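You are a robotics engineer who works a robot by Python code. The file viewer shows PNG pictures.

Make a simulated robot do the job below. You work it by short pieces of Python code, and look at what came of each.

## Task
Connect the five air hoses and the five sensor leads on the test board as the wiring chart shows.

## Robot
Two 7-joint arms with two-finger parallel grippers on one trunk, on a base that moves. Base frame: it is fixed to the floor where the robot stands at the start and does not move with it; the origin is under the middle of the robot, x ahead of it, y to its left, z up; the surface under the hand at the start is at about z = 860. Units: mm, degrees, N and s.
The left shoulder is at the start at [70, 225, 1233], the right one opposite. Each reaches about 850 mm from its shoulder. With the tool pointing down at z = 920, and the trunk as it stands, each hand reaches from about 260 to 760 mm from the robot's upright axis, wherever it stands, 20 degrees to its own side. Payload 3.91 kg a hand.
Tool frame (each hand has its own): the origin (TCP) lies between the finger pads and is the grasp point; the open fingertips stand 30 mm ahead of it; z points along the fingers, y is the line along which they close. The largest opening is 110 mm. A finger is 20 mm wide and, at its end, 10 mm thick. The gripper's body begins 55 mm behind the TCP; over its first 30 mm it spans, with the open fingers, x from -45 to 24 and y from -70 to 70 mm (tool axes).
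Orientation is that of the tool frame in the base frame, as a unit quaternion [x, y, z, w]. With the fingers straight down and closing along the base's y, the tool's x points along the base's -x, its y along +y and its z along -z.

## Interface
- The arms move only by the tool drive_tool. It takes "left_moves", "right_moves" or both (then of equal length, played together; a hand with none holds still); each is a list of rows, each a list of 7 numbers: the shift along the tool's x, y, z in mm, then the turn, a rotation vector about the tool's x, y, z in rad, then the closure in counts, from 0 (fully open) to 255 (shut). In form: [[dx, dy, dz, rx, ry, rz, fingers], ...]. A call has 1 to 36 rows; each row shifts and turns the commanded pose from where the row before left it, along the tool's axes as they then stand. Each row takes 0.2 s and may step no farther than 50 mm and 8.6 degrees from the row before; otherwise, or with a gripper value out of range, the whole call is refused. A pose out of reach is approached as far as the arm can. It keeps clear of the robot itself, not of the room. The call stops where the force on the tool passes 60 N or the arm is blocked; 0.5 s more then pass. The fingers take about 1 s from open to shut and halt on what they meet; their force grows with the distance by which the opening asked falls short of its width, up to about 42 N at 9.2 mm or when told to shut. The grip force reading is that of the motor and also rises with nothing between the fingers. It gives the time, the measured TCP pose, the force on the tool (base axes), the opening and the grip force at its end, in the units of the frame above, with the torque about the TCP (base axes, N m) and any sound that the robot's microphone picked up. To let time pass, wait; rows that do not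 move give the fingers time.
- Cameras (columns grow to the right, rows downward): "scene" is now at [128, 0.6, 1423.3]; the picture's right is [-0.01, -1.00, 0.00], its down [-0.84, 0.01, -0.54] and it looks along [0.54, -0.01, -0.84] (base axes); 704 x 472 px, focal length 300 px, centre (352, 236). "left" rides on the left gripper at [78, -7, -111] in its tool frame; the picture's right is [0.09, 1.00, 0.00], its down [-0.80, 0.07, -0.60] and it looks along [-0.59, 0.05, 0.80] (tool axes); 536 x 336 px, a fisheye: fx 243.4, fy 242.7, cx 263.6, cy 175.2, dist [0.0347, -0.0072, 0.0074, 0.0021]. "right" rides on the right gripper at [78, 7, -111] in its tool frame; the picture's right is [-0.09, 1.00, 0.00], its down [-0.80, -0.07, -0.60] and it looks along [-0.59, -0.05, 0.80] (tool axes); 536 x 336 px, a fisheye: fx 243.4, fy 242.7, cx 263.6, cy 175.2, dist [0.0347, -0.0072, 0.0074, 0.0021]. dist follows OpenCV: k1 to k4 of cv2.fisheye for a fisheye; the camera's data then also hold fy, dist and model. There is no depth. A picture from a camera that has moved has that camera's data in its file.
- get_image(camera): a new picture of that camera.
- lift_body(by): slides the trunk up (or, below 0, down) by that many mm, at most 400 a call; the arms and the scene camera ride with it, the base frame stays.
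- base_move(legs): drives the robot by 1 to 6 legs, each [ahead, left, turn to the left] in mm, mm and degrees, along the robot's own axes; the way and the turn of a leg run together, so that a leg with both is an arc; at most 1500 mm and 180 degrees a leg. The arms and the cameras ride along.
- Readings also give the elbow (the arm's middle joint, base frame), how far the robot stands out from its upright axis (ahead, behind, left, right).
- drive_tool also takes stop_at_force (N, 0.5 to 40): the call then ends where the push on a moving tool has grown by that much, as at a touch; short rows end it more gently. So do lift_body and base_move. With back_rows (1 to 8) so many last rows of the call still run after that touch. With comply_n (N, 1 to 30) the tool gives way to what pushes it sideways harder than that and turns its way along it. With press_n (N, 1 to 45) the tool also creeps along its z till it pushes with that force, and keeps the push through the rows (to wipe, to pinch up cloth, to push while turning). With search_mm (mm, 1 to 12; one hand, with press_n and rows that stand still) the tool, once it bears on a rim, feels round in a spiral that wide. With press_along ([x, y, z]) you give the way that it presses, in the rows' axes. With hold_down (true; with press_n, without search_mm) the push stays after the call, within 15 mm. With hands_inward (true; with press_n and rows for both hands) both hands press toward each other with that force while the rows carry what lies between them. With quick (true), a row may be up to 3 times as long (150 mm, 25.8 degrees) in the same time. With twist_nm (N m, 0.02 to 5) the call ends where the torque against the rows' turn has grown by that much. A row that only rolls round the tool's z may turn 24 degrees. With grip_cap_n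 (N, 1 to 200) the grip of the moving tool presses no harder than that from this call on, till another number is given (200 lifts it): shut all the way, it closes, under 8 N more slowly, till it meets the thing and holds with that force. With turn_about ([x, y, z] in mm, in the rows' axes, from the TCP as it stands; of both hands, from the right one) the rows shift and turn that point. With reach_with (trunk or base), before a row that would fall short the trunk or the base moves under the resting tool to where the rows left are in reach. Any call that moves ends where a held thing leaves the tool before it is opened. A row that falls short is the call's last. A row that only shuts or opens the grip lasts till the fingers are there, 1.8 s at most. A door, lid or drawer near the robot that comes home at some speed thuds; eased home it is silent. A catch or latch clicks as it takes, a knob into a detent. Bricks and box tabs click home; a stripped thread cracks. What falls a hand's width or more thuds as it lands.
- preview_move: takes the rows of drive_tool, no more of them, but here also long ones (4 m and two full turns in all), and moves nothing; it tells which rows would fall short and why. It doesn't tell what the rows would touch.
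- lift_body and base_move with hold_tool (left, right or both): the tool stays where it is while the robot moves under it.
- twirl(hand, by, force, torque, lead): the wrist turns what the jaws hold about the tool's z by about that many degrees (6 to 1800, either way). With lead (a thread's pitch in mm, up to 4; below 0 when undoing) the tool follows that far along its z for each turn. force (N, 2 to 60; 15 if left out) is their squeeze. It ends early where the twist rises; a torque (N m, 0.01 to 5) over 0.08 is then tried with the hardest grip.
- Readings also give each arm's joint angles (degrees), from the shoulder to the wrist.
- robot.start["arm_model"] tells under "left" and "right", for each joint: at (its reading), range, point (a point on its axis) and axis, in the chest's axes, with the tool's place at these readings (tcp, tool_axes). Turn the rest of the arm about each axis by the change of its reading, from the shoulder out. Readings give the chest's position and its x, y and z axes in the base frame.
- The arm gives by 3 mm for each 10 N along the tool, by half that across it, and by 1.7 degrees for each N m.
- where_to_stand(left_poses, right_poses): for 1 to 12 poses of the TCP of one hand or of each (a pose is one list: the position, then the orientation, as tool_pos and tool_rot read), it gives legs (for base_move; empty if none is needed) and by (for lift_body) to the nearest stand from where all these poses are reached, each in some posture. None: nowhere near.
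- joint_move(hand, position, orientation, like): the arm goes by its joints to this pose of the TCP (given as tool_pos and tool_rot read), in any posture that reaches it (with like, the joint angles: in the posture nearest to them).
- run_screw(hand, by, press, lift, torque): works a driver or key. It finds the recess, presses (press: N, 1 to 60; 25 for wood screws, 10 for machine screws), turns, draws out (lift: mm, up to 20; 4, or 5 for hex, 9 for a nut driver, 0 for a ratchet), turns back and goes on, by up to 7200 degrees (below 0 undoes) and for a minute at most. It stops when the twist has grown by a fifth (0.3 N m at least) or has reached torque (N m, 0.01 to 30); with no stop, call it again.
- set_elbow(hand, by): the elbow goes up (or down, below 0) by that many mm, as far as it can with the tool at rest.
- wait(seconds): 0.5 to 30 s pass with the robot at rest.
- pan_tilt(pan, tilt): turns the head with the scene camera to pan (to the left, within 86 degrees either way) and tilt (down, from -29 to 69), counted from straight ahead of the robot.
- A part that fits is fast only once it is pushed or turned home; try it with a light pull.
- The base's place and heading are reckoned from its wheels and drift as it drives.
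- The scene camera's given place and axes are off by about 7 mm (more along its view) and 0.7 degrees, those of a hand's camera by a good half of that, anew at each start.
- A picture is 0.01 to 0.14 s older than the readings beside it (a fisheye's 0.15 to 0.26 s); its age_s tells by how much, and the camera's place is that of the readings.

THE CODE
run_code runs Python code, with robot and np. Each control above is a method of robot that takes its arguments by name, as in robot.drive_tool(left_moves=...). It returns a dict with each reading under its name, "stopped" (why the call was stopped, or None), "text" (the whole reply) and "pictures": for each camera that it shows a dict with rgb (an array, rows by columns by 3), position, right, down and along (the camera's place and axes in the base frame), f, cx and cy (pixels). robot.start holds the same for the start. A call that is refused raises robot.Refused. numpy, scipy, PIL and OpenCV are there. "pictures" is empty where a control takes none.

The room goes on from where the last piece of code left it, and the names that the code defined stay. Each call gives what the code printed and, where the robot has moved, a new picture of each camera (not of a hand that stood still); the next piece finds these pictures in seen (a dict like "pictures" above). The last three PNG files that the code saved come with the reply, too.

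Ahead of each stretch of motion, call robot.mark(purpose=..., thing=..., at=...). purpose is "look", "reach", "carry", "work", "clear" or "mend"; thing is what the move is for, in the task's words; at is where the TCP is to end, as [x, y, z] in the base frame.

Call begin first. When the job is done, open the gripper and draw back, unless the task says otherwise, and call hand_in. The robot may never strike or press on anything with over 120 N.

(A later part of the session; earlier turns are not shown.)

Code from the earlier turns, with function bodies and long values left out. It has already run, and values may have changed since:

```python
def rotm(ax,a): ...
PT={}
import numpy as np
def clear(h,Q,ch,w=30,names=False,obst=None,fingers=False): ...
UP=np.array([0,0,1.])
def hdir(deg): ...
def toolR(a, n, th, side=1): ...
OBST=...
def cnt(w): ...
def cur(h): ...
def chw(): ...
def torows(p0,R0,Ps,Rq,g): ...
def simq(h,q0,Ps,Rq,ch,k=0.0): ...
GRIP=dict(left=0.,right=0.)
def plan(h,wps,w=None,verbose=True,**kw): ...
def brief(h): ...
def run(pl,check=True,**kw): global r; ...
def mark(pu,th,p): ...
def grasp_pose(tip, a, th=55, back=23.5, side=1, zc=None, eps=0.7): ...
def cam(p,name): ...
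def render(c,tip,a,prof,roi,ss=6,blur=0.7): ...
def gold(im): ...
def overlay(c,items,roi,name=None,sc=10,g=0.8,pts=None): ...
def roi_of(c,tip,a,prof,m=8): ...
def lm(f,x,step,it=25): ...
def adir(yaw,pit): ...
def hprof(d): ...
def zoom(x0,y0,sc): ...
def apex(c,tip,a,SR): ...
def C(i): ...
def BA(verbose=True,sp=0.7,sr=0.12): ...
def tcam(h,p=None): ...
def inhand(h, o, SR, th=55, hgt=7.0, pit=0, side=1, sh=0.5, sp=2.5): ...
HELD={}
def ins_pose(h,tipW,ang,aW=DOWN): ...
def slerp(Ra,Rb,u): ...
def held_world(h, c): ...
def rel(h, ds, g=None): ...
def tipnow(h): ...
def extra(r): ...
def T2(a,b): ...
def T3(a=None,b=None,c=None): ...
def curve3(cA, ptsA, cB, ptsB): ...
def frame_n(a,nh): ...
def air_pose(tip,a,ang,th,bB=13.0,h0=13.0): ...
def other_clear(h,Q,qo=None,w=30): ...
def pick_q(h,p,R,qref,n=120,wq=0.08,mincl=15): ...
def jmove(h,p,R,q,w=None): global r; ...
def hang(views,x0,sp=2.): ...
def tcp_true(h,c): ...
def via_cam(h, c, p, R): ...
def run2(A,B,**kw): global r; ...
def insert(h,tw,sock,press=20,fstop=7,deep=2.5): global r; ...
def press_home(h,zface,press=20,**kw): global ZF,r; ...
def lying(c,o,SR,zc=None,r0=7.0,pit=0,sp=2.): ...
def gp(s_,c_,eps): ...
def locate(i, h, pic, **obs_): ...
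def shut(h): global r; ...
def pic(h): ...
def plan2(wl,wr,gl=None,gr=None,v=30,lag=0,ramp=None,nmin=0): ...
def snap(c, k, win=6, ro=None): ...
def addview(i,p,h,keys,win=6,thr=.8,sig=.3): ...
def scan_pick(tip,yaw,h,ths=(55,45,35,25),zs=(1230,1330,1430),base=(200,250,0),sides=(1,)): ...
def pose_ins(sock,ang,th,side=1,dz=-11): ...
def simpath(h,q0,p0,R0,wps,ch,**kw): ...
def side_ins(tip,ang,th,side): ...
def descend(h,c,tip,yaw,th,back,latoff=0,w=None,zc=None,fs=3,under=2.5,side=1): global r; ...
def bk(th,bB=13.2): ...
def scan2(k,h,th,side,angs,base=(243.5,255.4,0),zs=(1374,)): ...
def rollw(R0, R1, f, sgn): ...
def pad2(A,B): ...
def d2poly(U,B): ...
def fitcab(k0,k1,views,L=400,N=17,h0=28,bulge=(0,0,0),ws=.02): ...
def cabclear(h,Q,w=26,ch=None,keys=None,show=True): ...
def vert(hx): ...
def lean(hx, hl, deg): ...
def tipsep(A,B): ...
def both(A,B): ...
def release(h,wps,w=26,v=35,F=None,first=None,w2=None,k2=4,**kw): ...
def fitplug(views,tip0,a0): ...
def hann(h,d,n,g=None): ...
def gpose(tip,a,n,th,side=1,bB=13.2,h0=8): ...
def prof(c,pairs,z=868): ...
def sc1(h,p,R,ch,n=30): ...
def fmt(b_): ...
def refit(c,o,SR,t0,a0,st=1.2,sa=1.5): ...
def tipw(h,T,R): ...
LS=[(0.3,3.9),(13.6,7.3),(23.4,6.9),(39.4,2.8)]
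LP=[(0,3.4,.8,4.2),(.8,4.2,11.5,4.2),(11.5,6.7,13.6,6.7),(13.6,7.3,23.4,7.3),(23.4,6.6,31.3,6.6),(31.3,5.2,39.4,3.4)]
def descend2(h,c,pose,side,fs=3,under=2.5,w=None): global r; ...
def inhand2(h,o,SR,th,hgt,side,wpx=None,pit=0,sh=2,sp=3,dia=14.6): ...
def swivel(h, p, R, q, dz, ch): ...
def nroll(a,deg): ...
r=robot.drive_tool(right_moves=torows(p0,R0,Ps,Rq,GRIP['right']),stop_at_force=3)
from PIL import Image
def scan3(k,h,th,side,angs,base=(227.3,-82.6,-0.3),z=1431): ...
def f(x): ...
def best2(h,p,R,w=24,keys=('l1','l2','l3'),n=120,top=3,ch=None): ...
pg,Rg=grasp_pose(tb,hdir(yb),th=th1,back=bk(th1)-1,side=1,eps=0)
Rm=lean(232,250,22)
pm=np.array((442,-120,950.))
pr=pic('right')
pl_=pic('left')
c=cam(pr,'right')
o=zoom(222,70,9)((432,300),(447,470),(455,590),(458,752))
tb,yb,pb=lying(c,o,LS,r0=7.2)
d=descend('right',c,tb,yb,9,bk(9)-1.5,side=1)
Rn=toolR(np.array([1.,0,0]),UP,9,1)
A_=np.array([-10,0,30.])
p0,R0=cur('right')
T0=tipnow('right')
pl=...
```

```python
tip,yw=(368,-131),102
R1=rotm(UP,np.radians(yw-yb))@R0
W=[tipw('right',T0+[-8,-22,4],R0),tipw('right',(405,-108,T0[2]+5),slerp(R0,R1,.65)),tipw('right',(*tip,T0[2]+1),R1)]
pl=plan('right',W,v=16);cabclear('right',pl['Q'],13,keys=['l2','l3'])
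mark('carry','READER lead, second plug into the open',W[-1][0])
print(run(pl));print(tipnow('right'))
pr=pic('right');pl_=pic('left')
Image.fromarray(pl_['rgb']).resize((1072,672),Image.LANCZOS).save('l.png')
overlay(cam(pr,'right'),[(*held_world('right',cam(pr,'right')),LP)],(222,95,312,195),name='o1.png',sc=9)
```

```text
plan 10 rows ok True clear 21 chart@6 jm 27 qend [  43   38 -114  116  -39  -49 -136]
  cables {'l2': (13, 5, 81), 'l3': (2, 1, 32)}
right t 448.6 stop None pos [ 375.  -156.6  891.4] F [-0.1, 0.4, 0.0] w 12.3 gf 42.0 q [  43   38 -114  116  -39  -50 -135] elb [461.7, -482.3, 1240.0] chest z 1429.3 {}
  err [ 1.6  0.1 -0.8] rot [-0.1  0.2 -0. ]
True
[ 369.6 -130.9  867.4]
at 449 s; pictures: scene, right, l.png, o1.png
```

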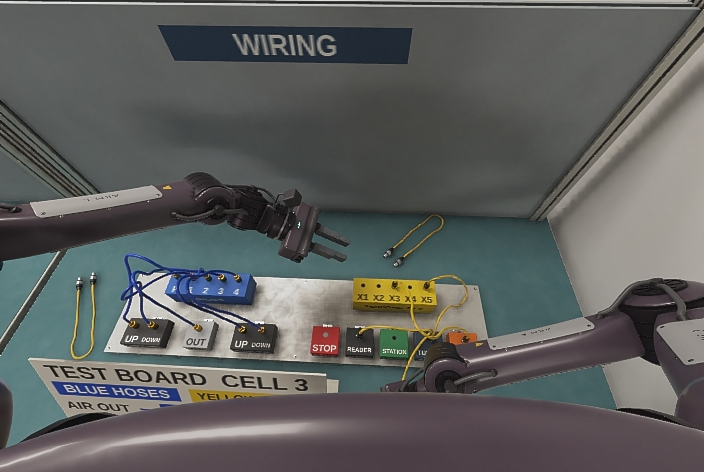

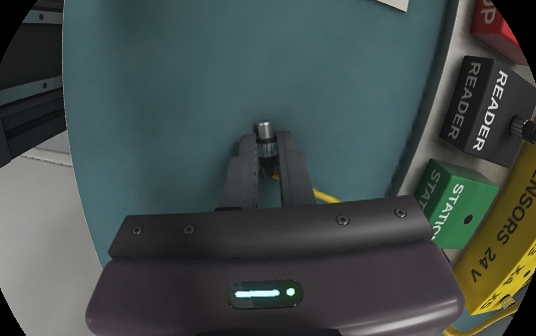

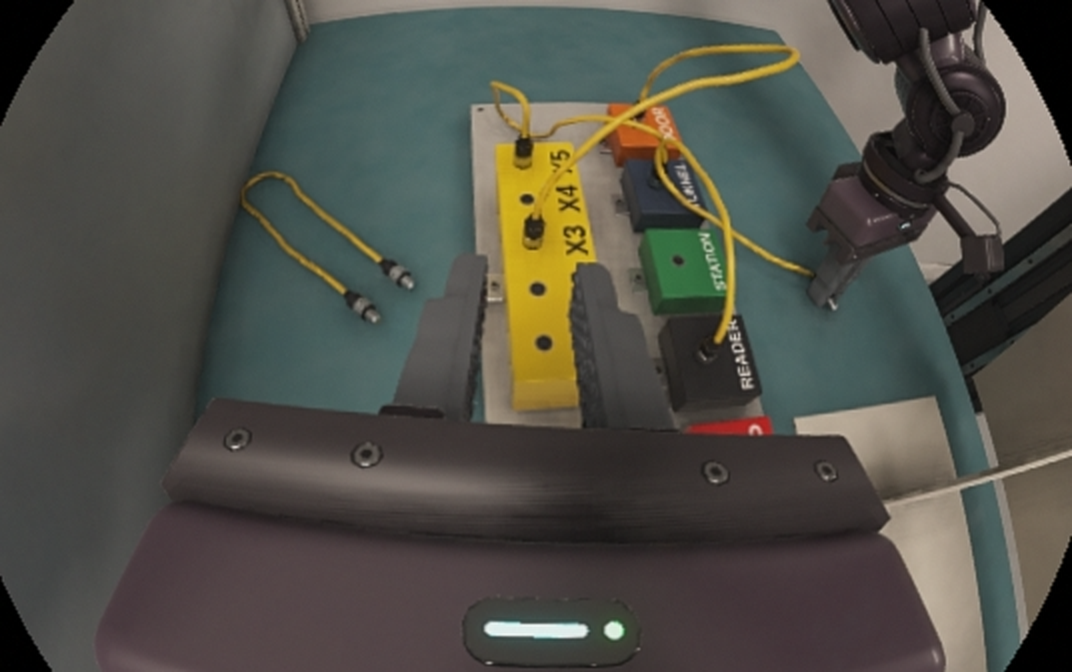

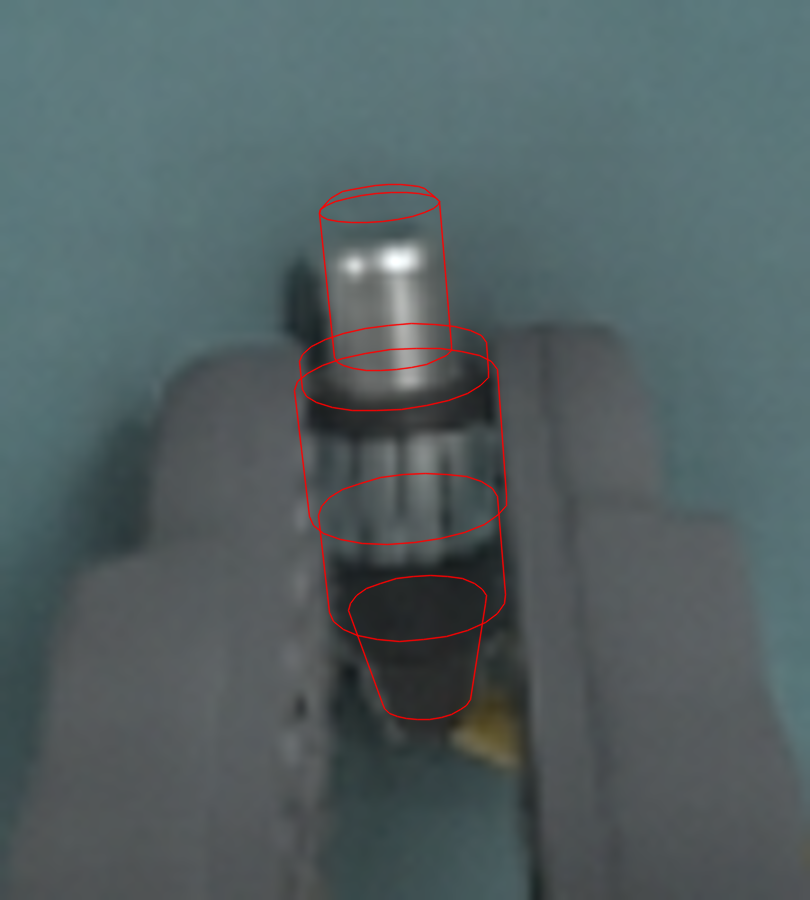

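```python
ps=pic('scene')
overlay(cam(pl_,'left'),[],(300,50,440,190),name='o1.png',sc=7)
overlay(cam(ps,'scene'),[],(340,290,480,400),name='o2.png',sc=8)
Image.fromarray(pr['rgb']).resize((1072,672),Image.LANCZOS).save('r.png')
```

```text
at 449 s; pictures: o1.png, o2.png, r.png
```

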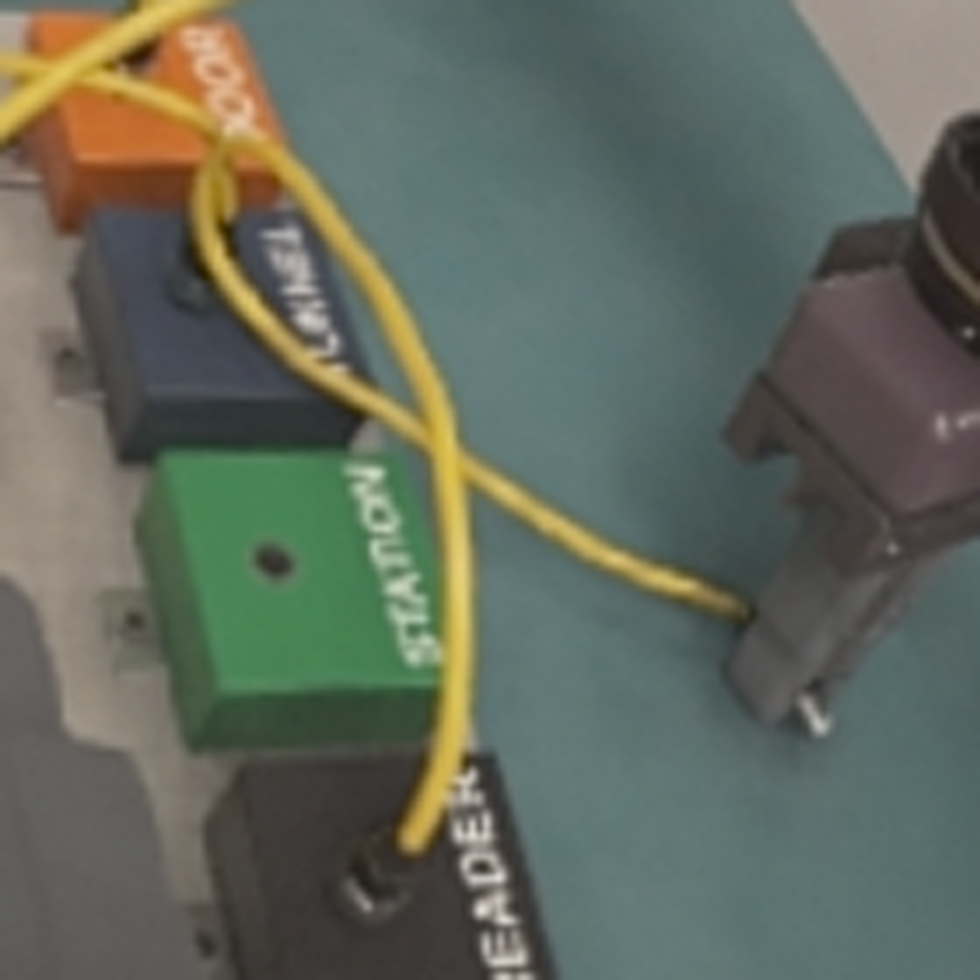

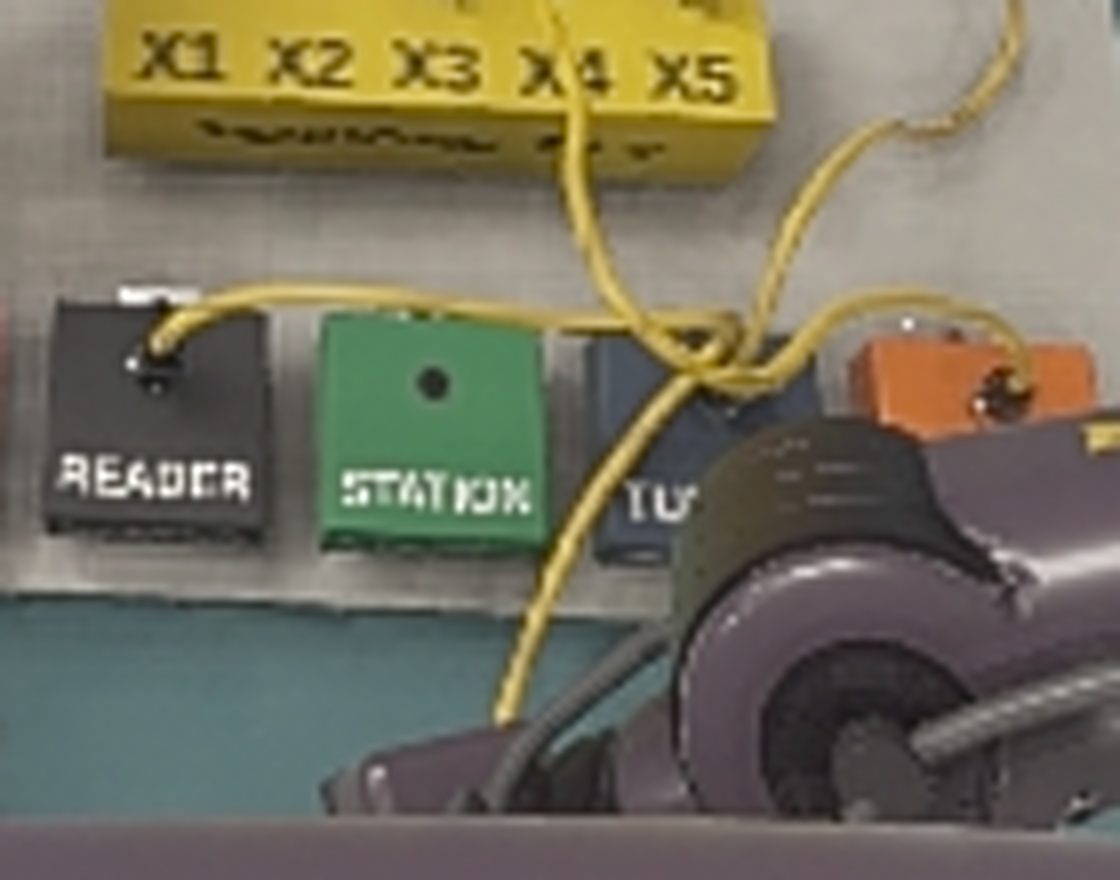

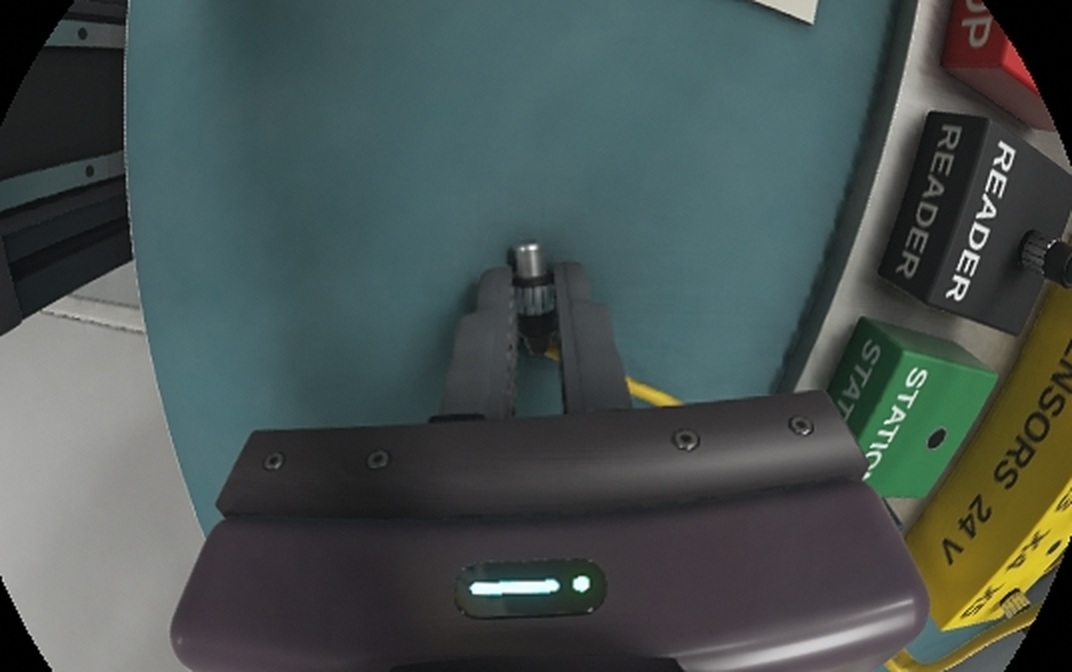

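```python
o=zoom(222,95,9)((380,238),(403,432),(414,565),(428,738))
HELD['right']=inhand2('right',o,LS,9,7,1,sh=1.0,sp=5)
c=cam(pr,'right');tW,aW=held_world('right',c);print(tW,aW)
p0,R0=cur('right');Tk=p0+R0@HELD['right'][0];ak=R0@HELD['right'][1];ywk=np.degrees(np.arctan2(ak[1],ak[0]));print(Tk,ywk,'corner',p0+R0@np.array([-10,0,30.]))
Ps=[];Rq=[]
for u in np.array([.06,.2,.36,.52,.68,.83,.95,1]):
    th=9+46*u;bb=(1-u)*29+u*(bk(55)+.6)
    p,R=grasp_pose(np.array([*Tk[:2],867.2]),hdir(ywk),th=th,back=bb,side=1,eps=0);Ps.append(p+[0,0,2.5]);Rq.append(R)
Ps=np.array(Ps);Q,OK=simq('right',np.array(r['right_joint angles']),Ps,Rq,chw());print(OK,Q.round(),clear('right',Q,chw(),19,True))
rows=[[0,0,0,0,0,0,cnt(19)]]+torows(p0,R0,Ps,Rq,cnt(19));print(robot.preview_move(right_moves=rows)['text'])
```

```text
inhand [29.5  7.   0.  -1.1 -0. ] res [ 0.5 -0.3 -0.6  0.7 -0.3 -0.5  0.4  0.1 -0.  -0.2  0.  -0.   0. ] width px 22.2
[ 369.2 -134.   867.9] [-0.2  1.  -0. ]
[ 369.9 -132.8  866.8] 101.86909079686936 corner [ 376.  -161.7  860.2]
[ True  True  True  True  True  True  True  True] [[  44.   40. -116.  117.  -35.  -46. -139.]
 [  45.   45. -118.  117.  -24.  -39. -148.]
 [  45.   49. -120.  117.  -17.  -29. -155.]
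 [  45.   53. -121.  115.  -12.  -18. -160.]
 [  44.   55. -122.  112.   -9.   -7. -164.]
 [  43.   55. -122.  108.   -6.    4. -165.]
 [  42.   55. -122.  104.   -4.   12. -166.]
 [  41.   55. -122.  102.   -3.   16. -166.]] (array([31.3, 48.5, 45.9, 38.9, 32.5, 28. , 24.2, 22.6]), array(['chart', 'chart', 'sens', 'sens', 'sens', 'sens', 'sens', 'sens'], dtype='<U5'))
every row is in reach
at 449 s; pictures: scene
```

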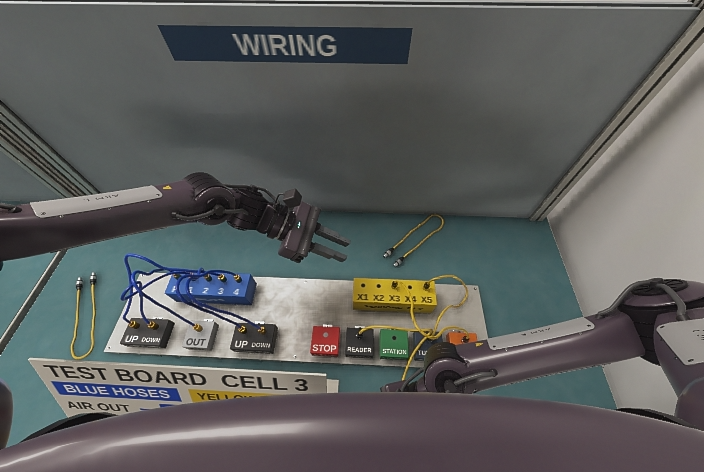

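```python
Ps=[];Rq=[]
tt=np.arange(1,11)/10
for u in tt-np.sin(2*np.pi*tt)/(2*np.pi)*.6:
    th=9+46*u;bb=(1-u)*29+u*(bk(55)+.6)
    p,R=grasp_pose(np.array([*Tk[:2],867.2]),hdir(ywk),th=th,back=bb,side=1,eps=0);Ps.append(p+[0,0,3.2]);Rq.append(R)
Ps=np.array(Ps)
rows=[[0,0,0,0,0,0,cnt(19)]]+torows(p0,R0,Ps,Rq,cnt(19))
mark('reach','READER lead, second plug',Ps[-1])
r=robot.drive_tool(right_moves=rows);GRIP['right']=cnt(19);brief('right');print(cur('right')[0]-Ps[-1])
pr=pic('right');pl_=pic('left');c=cam(pr,'right')
Image.fromarray(pl_['rgb']).resize((1072,672),Image.LANCZOS).save('l.png')
overlay(c,[(np.array([*tW[:2],867.2]),hdir(ywk),LP)],(222,85,312,185),name='o1.png',sc=9)
```

```text
right t 452.2 stop None pos [ 378.2 -174.9  887.8] F [-0.2, 0.9, 0.1] w 19.1 gf 0.3 q [  40   55 -121  103   -3   15 -167] elb [409.0, -546.5, 1282.4] chest z 1429.5 {}
[-0.9  1.1 -0.8]
at 452 s; pictures: scene, right, l.png, o1.png
```

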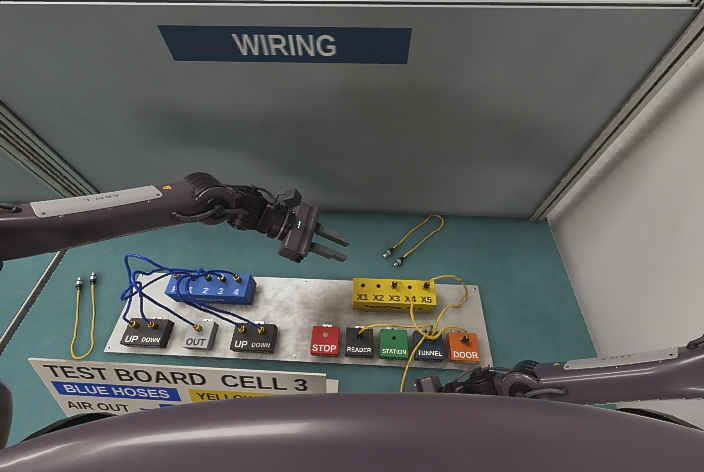

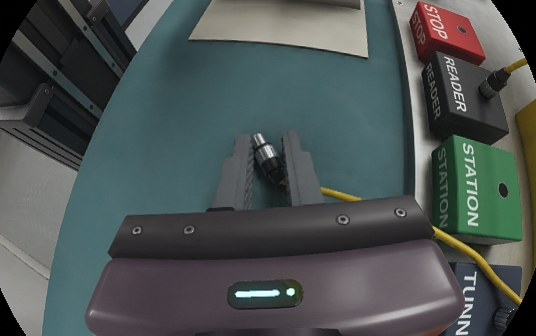

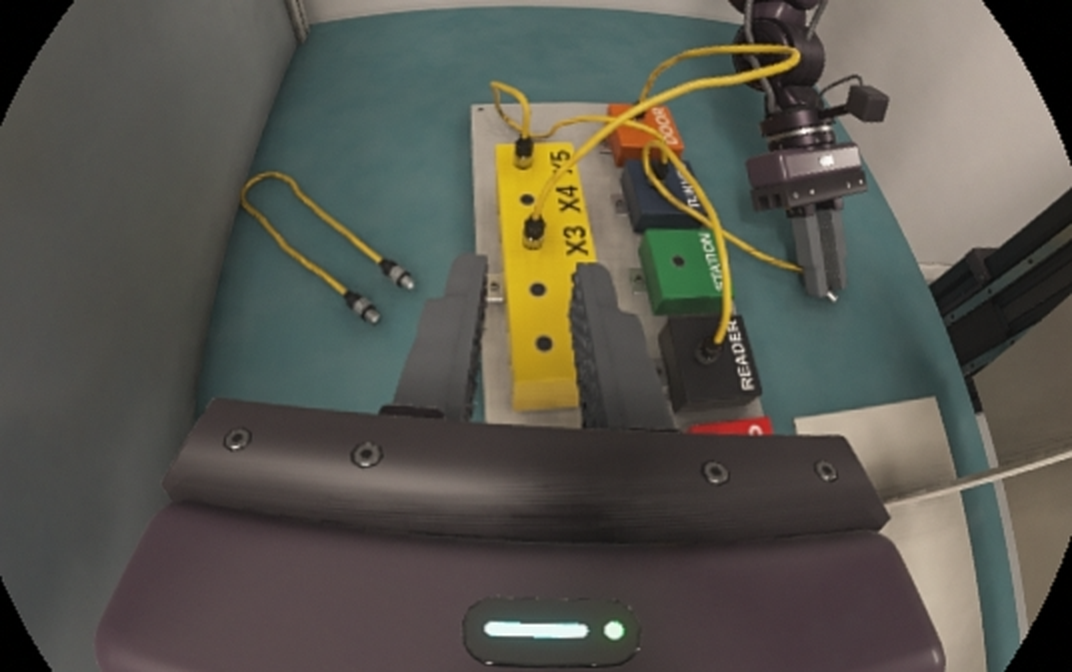

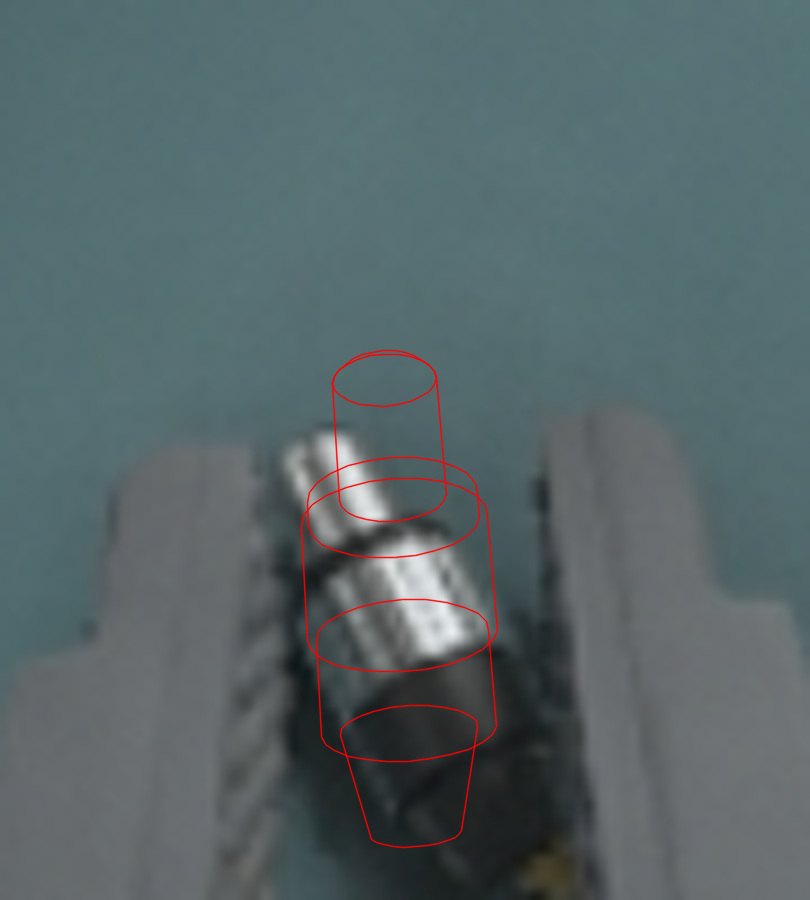

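```python
o=zoom(222,85,9)((316,437),(370,550),(428,668),(530,845))
t3,y3,p3=lying(c,o,LS,r0=7.2)
mid=t3-20*hdir(y3);print('mid',mid,'dyaw',y3-ywk)
yn=ywk+3
d=descend('right',c,np.array([*(mid+20*hdir(yn))[:2],867.2]),yn,55,bk(55)+1.2,side=1) if False else None
g0=grasp_pose(np.array([*(mid+20*hdir(yn))[:2],867.2]),hdir(yn),th=55,back=bk(55)+1.0,eps=0,side=1);pg,Rg=via_cam('right',c,*g0);pg[2]=(pg[2]+g0[0][2])/2
p0,R0=cur('right');print(pg-p0)
Ps=np.array([[*(p0+(pg-p0)*.5)[:2],p0[2]],[*pg[:2],p0[2]-.5]]+[pg+[0,0,z_] for z_ in(.8,-.5,-1.7,-2.7)])
rows=torows(p0,R0,Ps,[slerp(R0,Rg,.5)]+[Rg]*5,GRIP['right']);print(robot.preview_move(right_moves=rows)['text'])
r=robot.drive_tool(right_moves=rows,stop_at_force=3);brief('right');p,R=cur('right');print('corner',p+R@np.array([-10,0,30.]),p-pg)
pr=pic('right');overlay(cam(pr,'right'),[],(222,95,312,195),name='o1.png',sc=9)
```

```text
lying [ 365.2 -141.2  865.4  123.1   -3. ] res [-1.2 -0.2  0.5 -0.1  0.  -3.1  0.6  3.1 -1.1 -1.5]
mid [ 376.1 -158.   865.4] dyaw 21.276420711135145
[ 3.7 -6.  -3.2]
every row is in reach
right t 453.8 stop stopped in row 5 (right hand): the force on the tool changed by as much as was asked; the commanded pose now lies on the row's line, as far along as the tool got pos [ 381.8 -181.4  886. ] F [0.6, 1.2, 1.4] w 19.1 gf 0.5 q [  42   54 -122  101   -6   18 -168] elb [415.4, -544.6, 1285.3] chest z 1429.5 {}
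corner [ 376.9 -163.1  860.7] [ 0.  -0.5  1.4]
at 454 s; pictures: scene, right, o1.png
```

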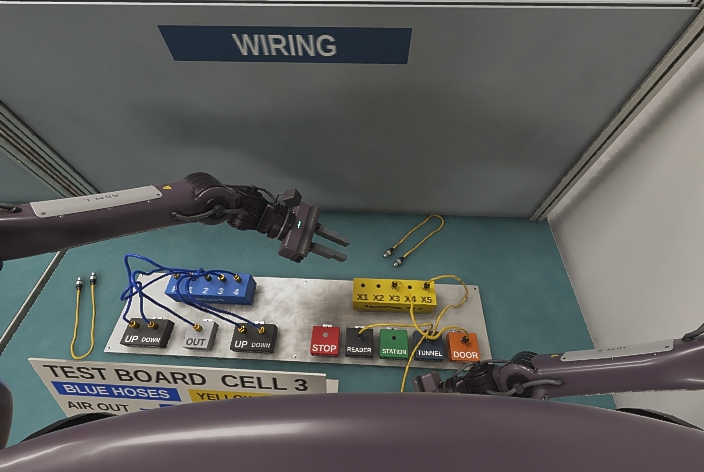

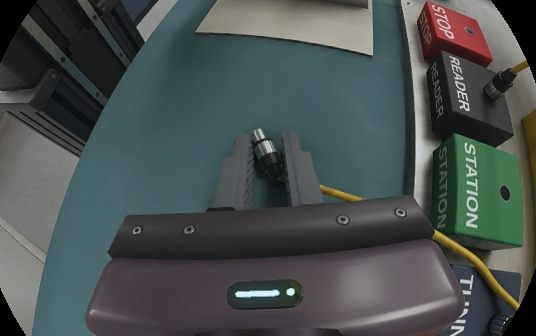

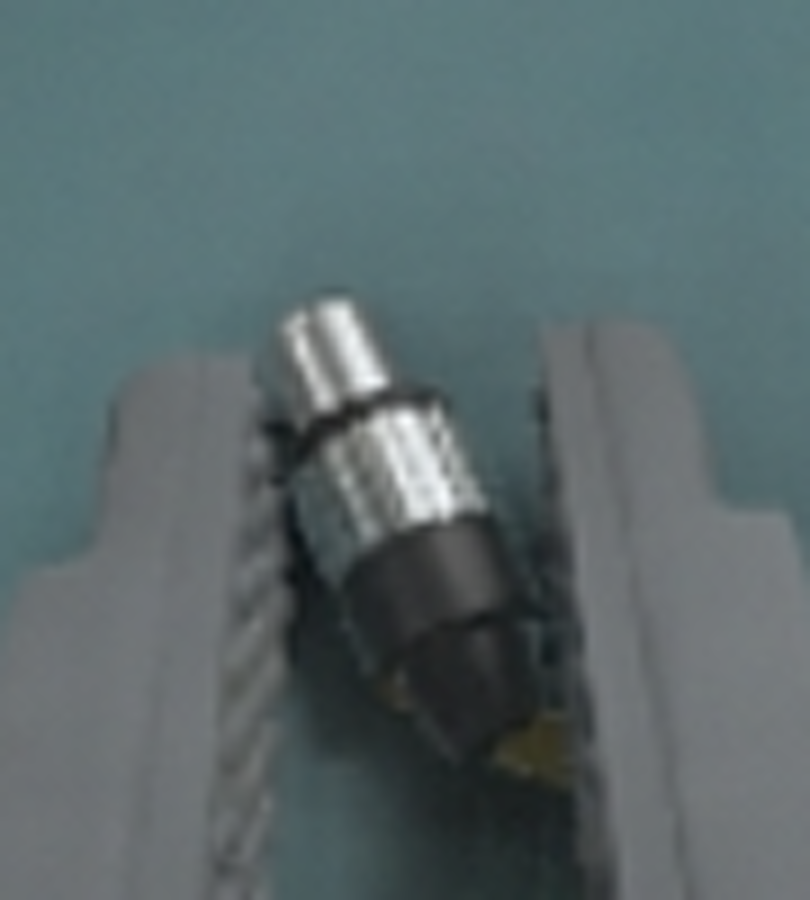

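```python
shut('right')
pr=pic('right');c=cam(pr,'right')
Rn=toolR(np.array([1.,0,0]),UP,55,1);A_=np.array([-10,0,30.]);HELD['right']=(A_+Rn.T@np.array([25.5,0,7]),Rn.T@np.array([1.,0,0]))
overlay(c,[(*held_world('right',c),LP)],(222,95,312,195),name='o1.png',sc=9)
```

```text
shut 12.9 42.0 [1.7, 0.1, 1.7]
at 455 s; pictures: scene, right, o1.png
```

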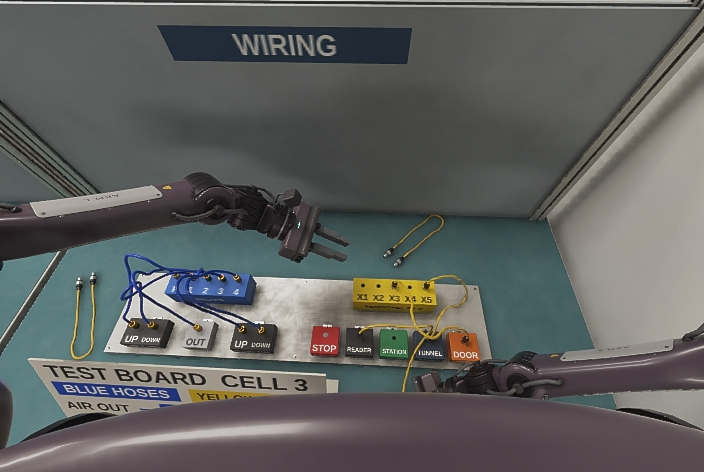

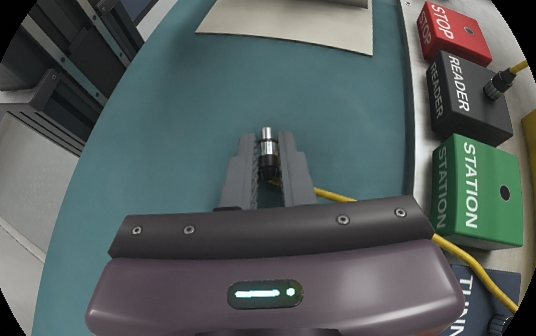

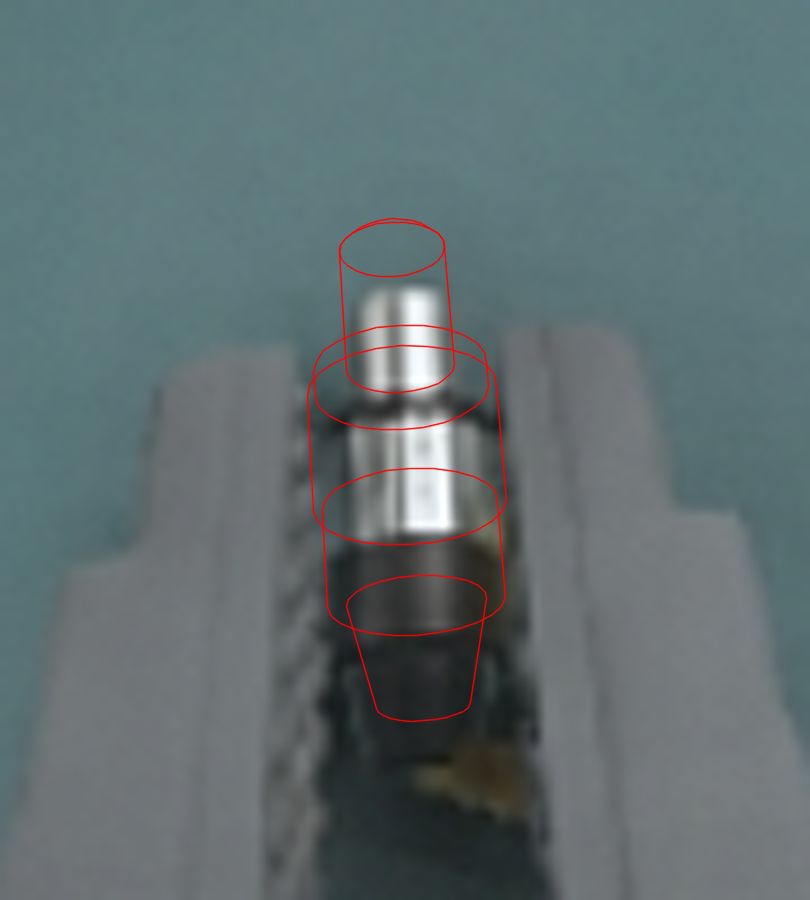

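```python
overlay(c,[],(242,115,292,190),name='o1.png',sc=13,g=.6)
pl_=pic('left');overlay(cam(pl_,'left'),[],(390,120,440,165),name='o2.png',sc=16)
o=zoom(222,95,9)((400,287),(408,416),(412,535),(420,760))
for sp in(3,8): H_=inhand2('right',o,LS,55,7,1,sh=1.5,sp=sp)
```

```text
inhand [20.2  5.9 -0.  -2.5 -1.3] res [ 0.2 -0.  -0.5 -0.7 -0.1 -0.1  0.3  0.7 -0.7 -0.8 -0.  -0.6  0. ] width px 21.4
inhand [20.   6.2 -0.  -3.1 -1.2] res [ 0.2  0.3 -0.5 -0.7 -0.1 -0.2  0.3  0.7 -0.5 -0.4 -0.  -0.6  0. ] width px 21.5
at 455 s; pictures: o1.png, o2.png
```

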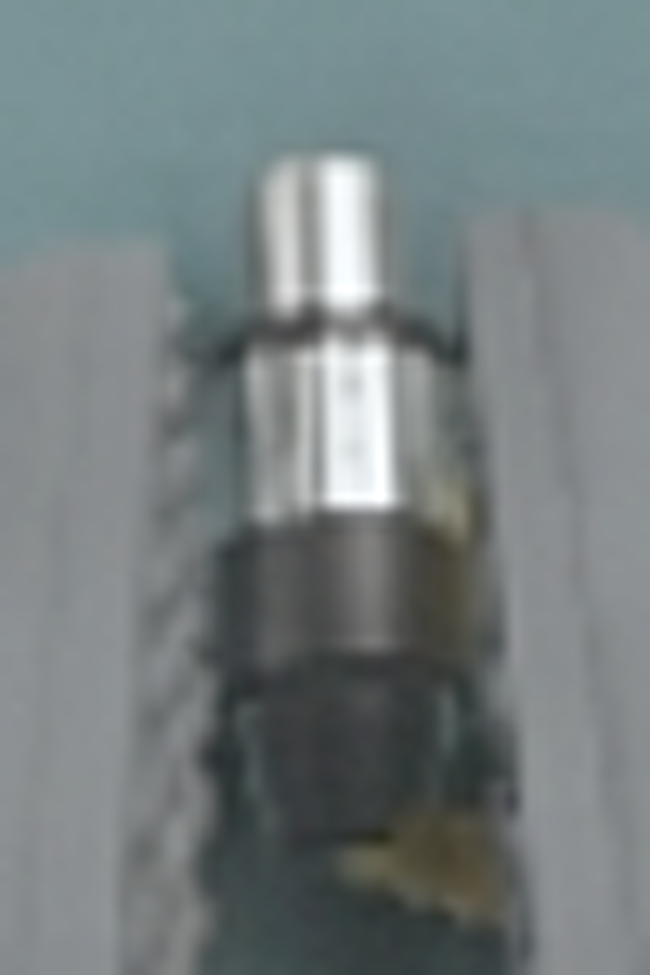

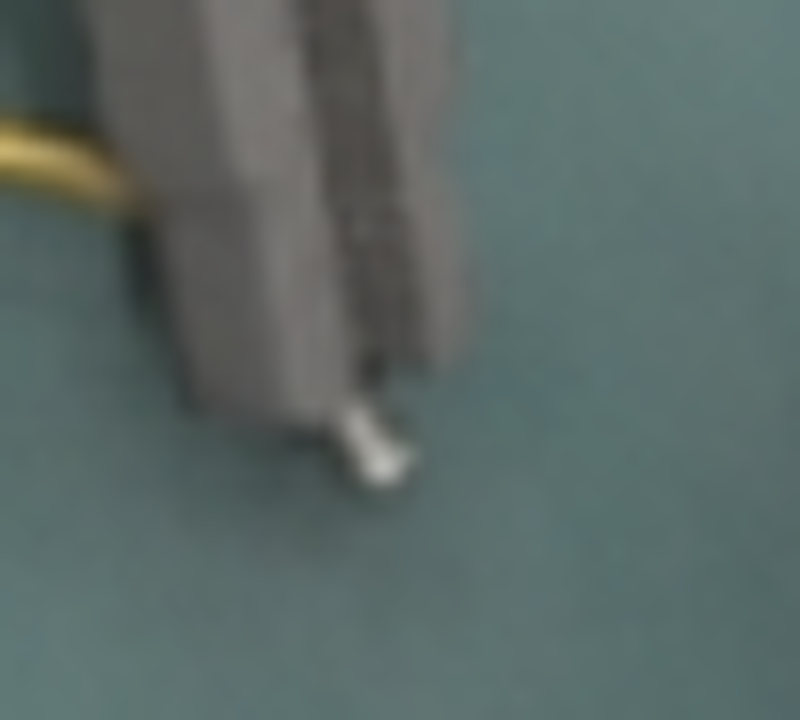

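```python
HELD['right']=inhand2('right',o,LS,55,6.8,1,sh=.7,sp=3)
p0,R0=cur('right');T0=tipnow('right');print(T0)
for ang in(338,345):
    pE,RE=ins_pose('right',PT['X4']+[0,0,10],ang)
    W=[tipw('right',T0+[4,0,30],R0),
       tipw('right',(415,-132,930),lean(245,275,28)),
       tipw('right',(478,-112,985),lean(218,270,6)),
       tipw('right',(548,-110,1055),lean(192,5,12)),
       tipw('right',(620,-175,1070),lean(170,350,28)),
       tipw('right',(650,-219,1020),RE),(pE,RE)]
    pl=plan('right',W,v=28)
    cabclear('right',pl['Q'],13,keys=['l1','l2']);oc=other_clear('right',pl['Q']);print(oc.min(),oc.argmin())
    print(np.round(pl['Q'][::3]).astype(int))
    print(robot.preview_move(right_moves=pl['rows'][:36])['text'])
```

```text
inhand [19.8  6.5 -0.  -2.9 -1.2] res [ 0.2 -0.  -0.5 -0.8 -0.1 -0.2  0.3  0.9 -0.4 -1.  -0.  -0.6  0. ] width px 21.5
[ 373.9 -144.2  865.1]
plan 27 rows ok True clear 16 sens@0 jm 1 qend [  77   21 -113   63  -74   30  -30]
  cables {'l1': (26, 26, 13), 'l2': (-2, 9, 64)}
62.97546224694615 15
[[  44   56 -121  103   -8   18 -167]
 [  46   62 -119  117  -11    0 -153]
 [  49   60 -114  126  -20  -23 -127]
 [  55   46 -105  130  -49  -38  -79]
 [  63   25  -95  123  -83  -30  -30]
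 [  81   19  -97  112  -83   -2  -14]
 [  87   24 -101   97  -83   17  -16]
 [  88   26 -107   81  -82   29  -23]
 [  80   24 -111   68  -77   30  -28]]
every row is in reach
plan 27 rows ok True clear 16 sens@0 jm 1 qend [  78   17 -116   60  -76   32  -37]
  cables {'l1': (28, 26, 12), 'l2': (-2, 9, 64)}
63.17870885419191 15
[[  44   56 -121  103   -8   18 -167]
 [  46   62 -119  117  -11    0 -153]
 [  49   60 -114  126  -20  -23 -127]
 [  55   46 -105  130  -49  -38  -80]
 [  63   25  -95  123  -83  -30  -30]
 [  81   19  -97  113  -83   -2  -14]
 [  87   23 -100   98  -83   17  -16]
 [  88   24 -109   80  -83   30  -26]
 [  82   20 -114   65  -79   32  -35]]
every row is in reach
at 455 s; pictures: scene
```

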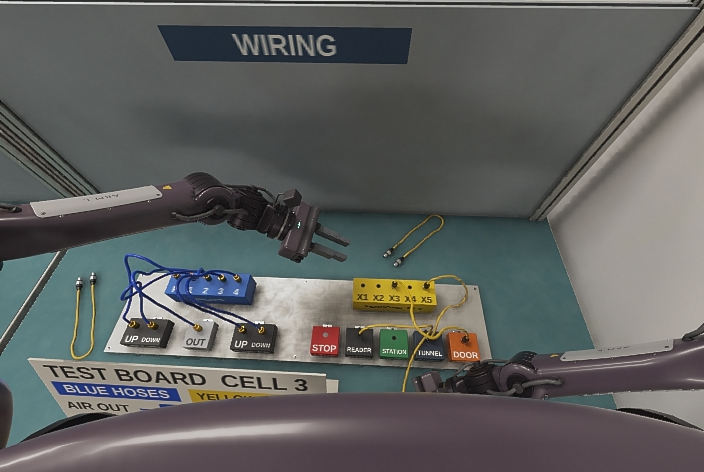

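```python
ang=342
pE,RE=ins_pose('right',PT['X4']+[0,0,10],ang)
def percl(Q,name):
    return clear('right',Q,chw(),13,False,obst={name:OBST[name]})
for w2,w3,w4 in[(((410,-130,940),(245,275,26)),((462,-108,1005),(215,270,5)),((545,-105,1065),(192,5,12))),
                (((415,-128,940),(240,270,22)),((470,-100,1000),(205,300,3)),((550,-105,1065),(188,5,14))),
                (((420,-122,935),(235,265,20)),((475,-95,995),(200,300,2)),((550,-100,1060),(185,5,14)))]:
    W=[tipw('right',T0+[4,0,30],R0)]+[tipw('right',T,lean(*l)) for T,l in(w2,w3,w4)]+[
       tipw('right',(620,-175,1072),lean(170,350,28)),
       tipw('right',(650,-219,1025),RE),tipw('right',PT['X4']+[0,0,45],RE)]
    pl=plan('right',W,v=28)
    cabclear('right',pl['Q'],13,keys=['l1','l2']);oc=other_clear('right',pl['Q']);print(oc.min(),oc.argmin())
    try: print(percl(pl['Q'],'chart').round()[:16])
    except Exception as e: print(e)
```

```text
plan 27 rows ok True clear 16 chart@13 jm 1 qend [  82   22 -113   67  -78   31  -32]
  cables {'l1': (31, 26, 11), 'l2': (9, 9, 63)}
57.15101687166924 16
[145. 140. 136. 126. 112.  99.  83.  64.  50.  39.  34.  32.  16.  16.  19.  35.]
plan 28 rows ok True clear 8 chart@14 jm 1 qend [  82   22 -113   67  -78   31  -32]
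  cables {'l1': (31, 27, 11), 'l2': (11, 9, 64)}
58.54079269134377 17
[145. 140. 136. 126. 112.  98.  83.  64.  49.  43.  37.  34.  21.  13.   8.  15.]
plan 28 rows ok True clear 2 chart@14 jm 1 qend [  82   22 -113   67  -78   31  -32]
  cables {'l1': (31, 27, 11), 'l2': (15, 10, 64)}
58.762980977801405 17
[145. 140. 135. 125. 111.  97.  84.  67.  52.  46.  41.  31.  21.  12.   2.  15.]
at 455 s; pictures: none, as the robot has not moved
```

```python
for w2,w3,w4 in[(((412,-130,940),(245,275,24)),((470,-115,1005),(215,290,4)),((550,-125,1070),(192,350,14))),
                (((415,-128,942),(243,275,22)),((478,-112,1008),(212,310,5)),((555,-128,1072),(190,350,15))),
                (((415,-128,945),(243,275,20)),((480,-112,1012),(210,330,7)),((556,-125,1072),(188,350,18)))]:
    W=[tipw('right',T0+[4,0,30],R0)]+[tipw('right',T,lean(*l)) for T,l in(w2,w3,w4)]+[
       tipw('right',(620,-180,1072),lean(170,348,28)),
       tipw('right',(650,-219,1025),RE),tipw('right',PT['X4']+[0,0,45],RE)]
    pl=plan('right',W,v=28)
    cabclear('right',pl['Q'],13,keys=['l1','l2']);oc=other_clear('right',pl['Q']);print(oc.min(),oc.argmin())
    print(percl(pl['Q'],'chart').round()[:17])
```

```text
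plan 26 rows ok True clear 16 sens@0 jm 1 qend [  81   22 -112   67  -78   31  -32]
  cables {'l1': (31, 25, 11), 'l2': (7, 9, 63)}
78.60248275710879 16
[145. 140. 136. 124. 109.  95.  79.  61.  49.  41.  41.  34.  23.  27.  36.  54.  81.]
plan 26 rows ok True clear 16 sens@0 jm 1 qend [  81   22 -112   67  -78   31  -32]
  cables {'l1': (31, 25, 11), 'l2': (6, 11, 47)}
80.69920282934356 16
[145. 140. 135. 124. 108.  94.  78.  61.  50.  45.  46.  36.  28.  27.  36.  55.  82.]
plan 26 rows ok True clear 17 sens@0 jm 1 qend [  81   22 -112   67  -78   31  -32]
  cables {'l1': (31, 25, 11), 'l2': (6, 11, 47)}
79.70762017198129 16
[145. 140. 135. 122. 106.  90.  74.  56.  47.  44.  47.  36.  31.  28.  36.  57.  86.]
at 455 s; pictures: none, as the robot has not moved
```

```python
pl=plan('right',W,v=24,n=33)
mark('carry','READER lead to X4',W[-1][0])
print(run(pl));print(tipnow('right'),r['right_width'])
pr=pic('right');pl_=pic('left')
Image.fromarray(pl_['rgb']).resize((1072,672),Image.LANCZOS).save('l.png')
Image.fromarray(pr['rgb']).resize((1072,672),Image.LANCZOS).save('r.png')
```

```text
plan 33 rows ok True clear 15 sens@0 jm 1 qend [  81   22 -112   67  -78   31  -32]
right t 462.0 stop None pos [ 662.6 -224.1 1018.4] F [0.0, -0.2, 0.7] w 12.9 gf 42.4 q [  89   21 -126   74  -66   39  -23] elb [586.1, -402.3, 1413.9] chest z 1430.7 {}
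  err [-1.8  0.8  1.8] rot [-0.1 -0.2 -0.1]
True
[ 645.7 -218.8  978.7] 12.9
at 462 s; pictures: scene, right, l.png, r.png
```

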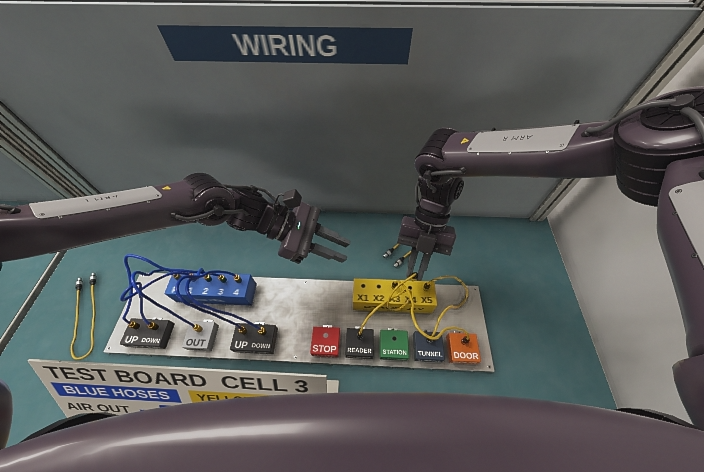

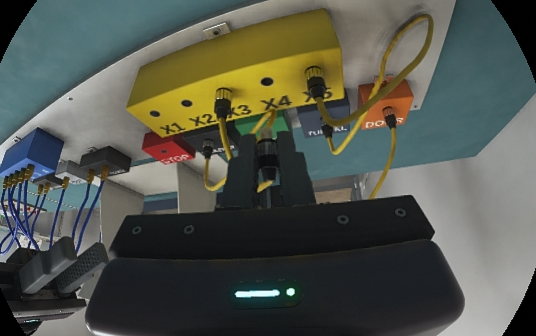

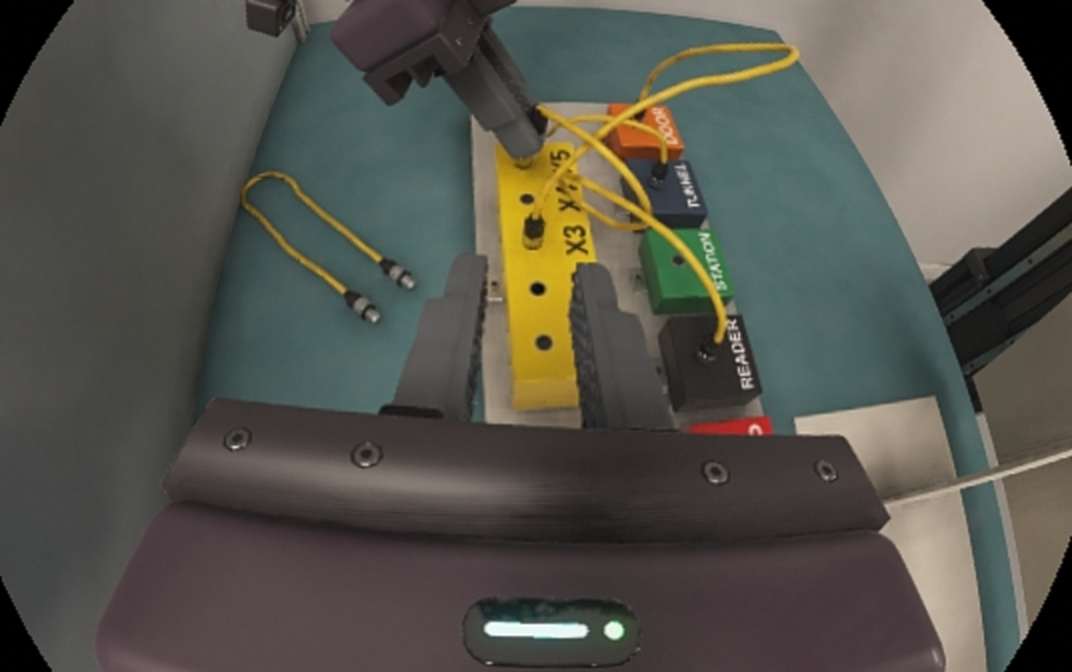

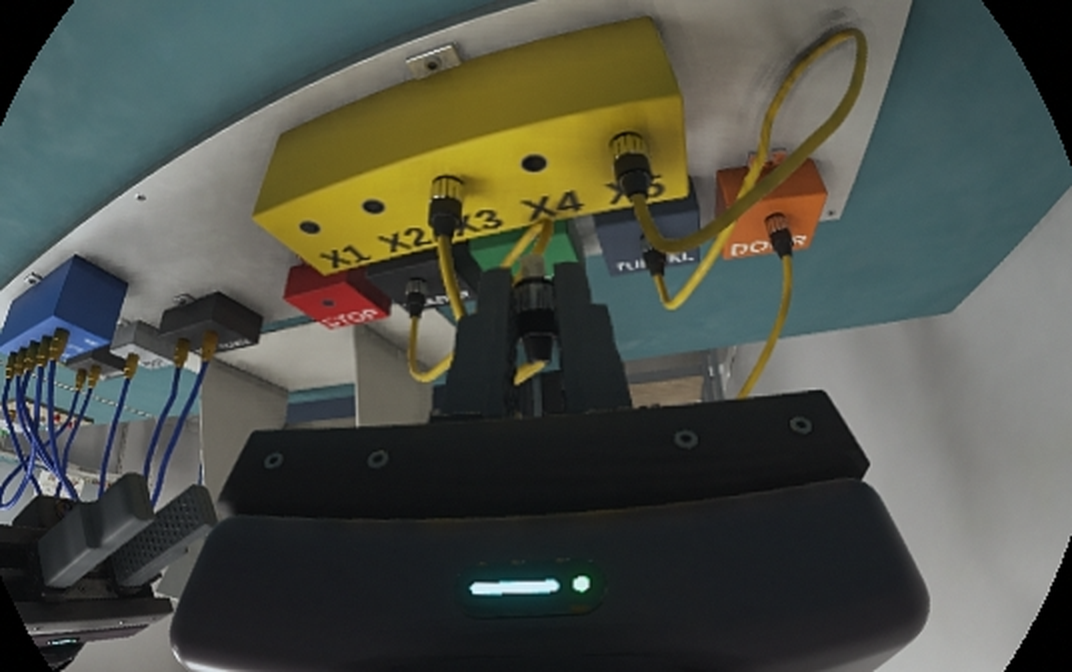

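```python
addview('Rf',pr,'right',['X1','X2','X4','STOP'],win=7);BA(False,sp=1.5,sr=.25)
t,a=held_world('right',C('Rf'));print(t,a,PT['X4'],tipnow('right'))
overlay(C('Rf'),[(t,a,LP)],(232,70,302,195),name='o1.png',sc=8,pts=[PT['X4']])
addview('Lf',pl_,'left',['X1','X2','X4'],win=6);BA(False,sp=1.5,sr=.25)
overlay(C('Lf'),[(t,a,LP)],(240,40,300,110),name='o2.png',sc=13,pts=[PT['X4']])
```

```text
Rf X1 [2.3, 0.6] q49.3; X2 [2.7, 0.7] q84.7; X4 [3.2, 0.9] q106.2; STOP [1.1, 0.4] q8.3
[ 647.4 -217.7  978.2] [ 0.  0. -1.] [ 647.3 -219.6  932. ] [ 645.8 -218.6  978.7]
Lf X1 [0.5, -1.3] q81.3; X2 [0.5, -1.3] q170.7; X4 [0.4, -1.3] q68.4
at 462 s; pictures: o1.png, o2.png
```

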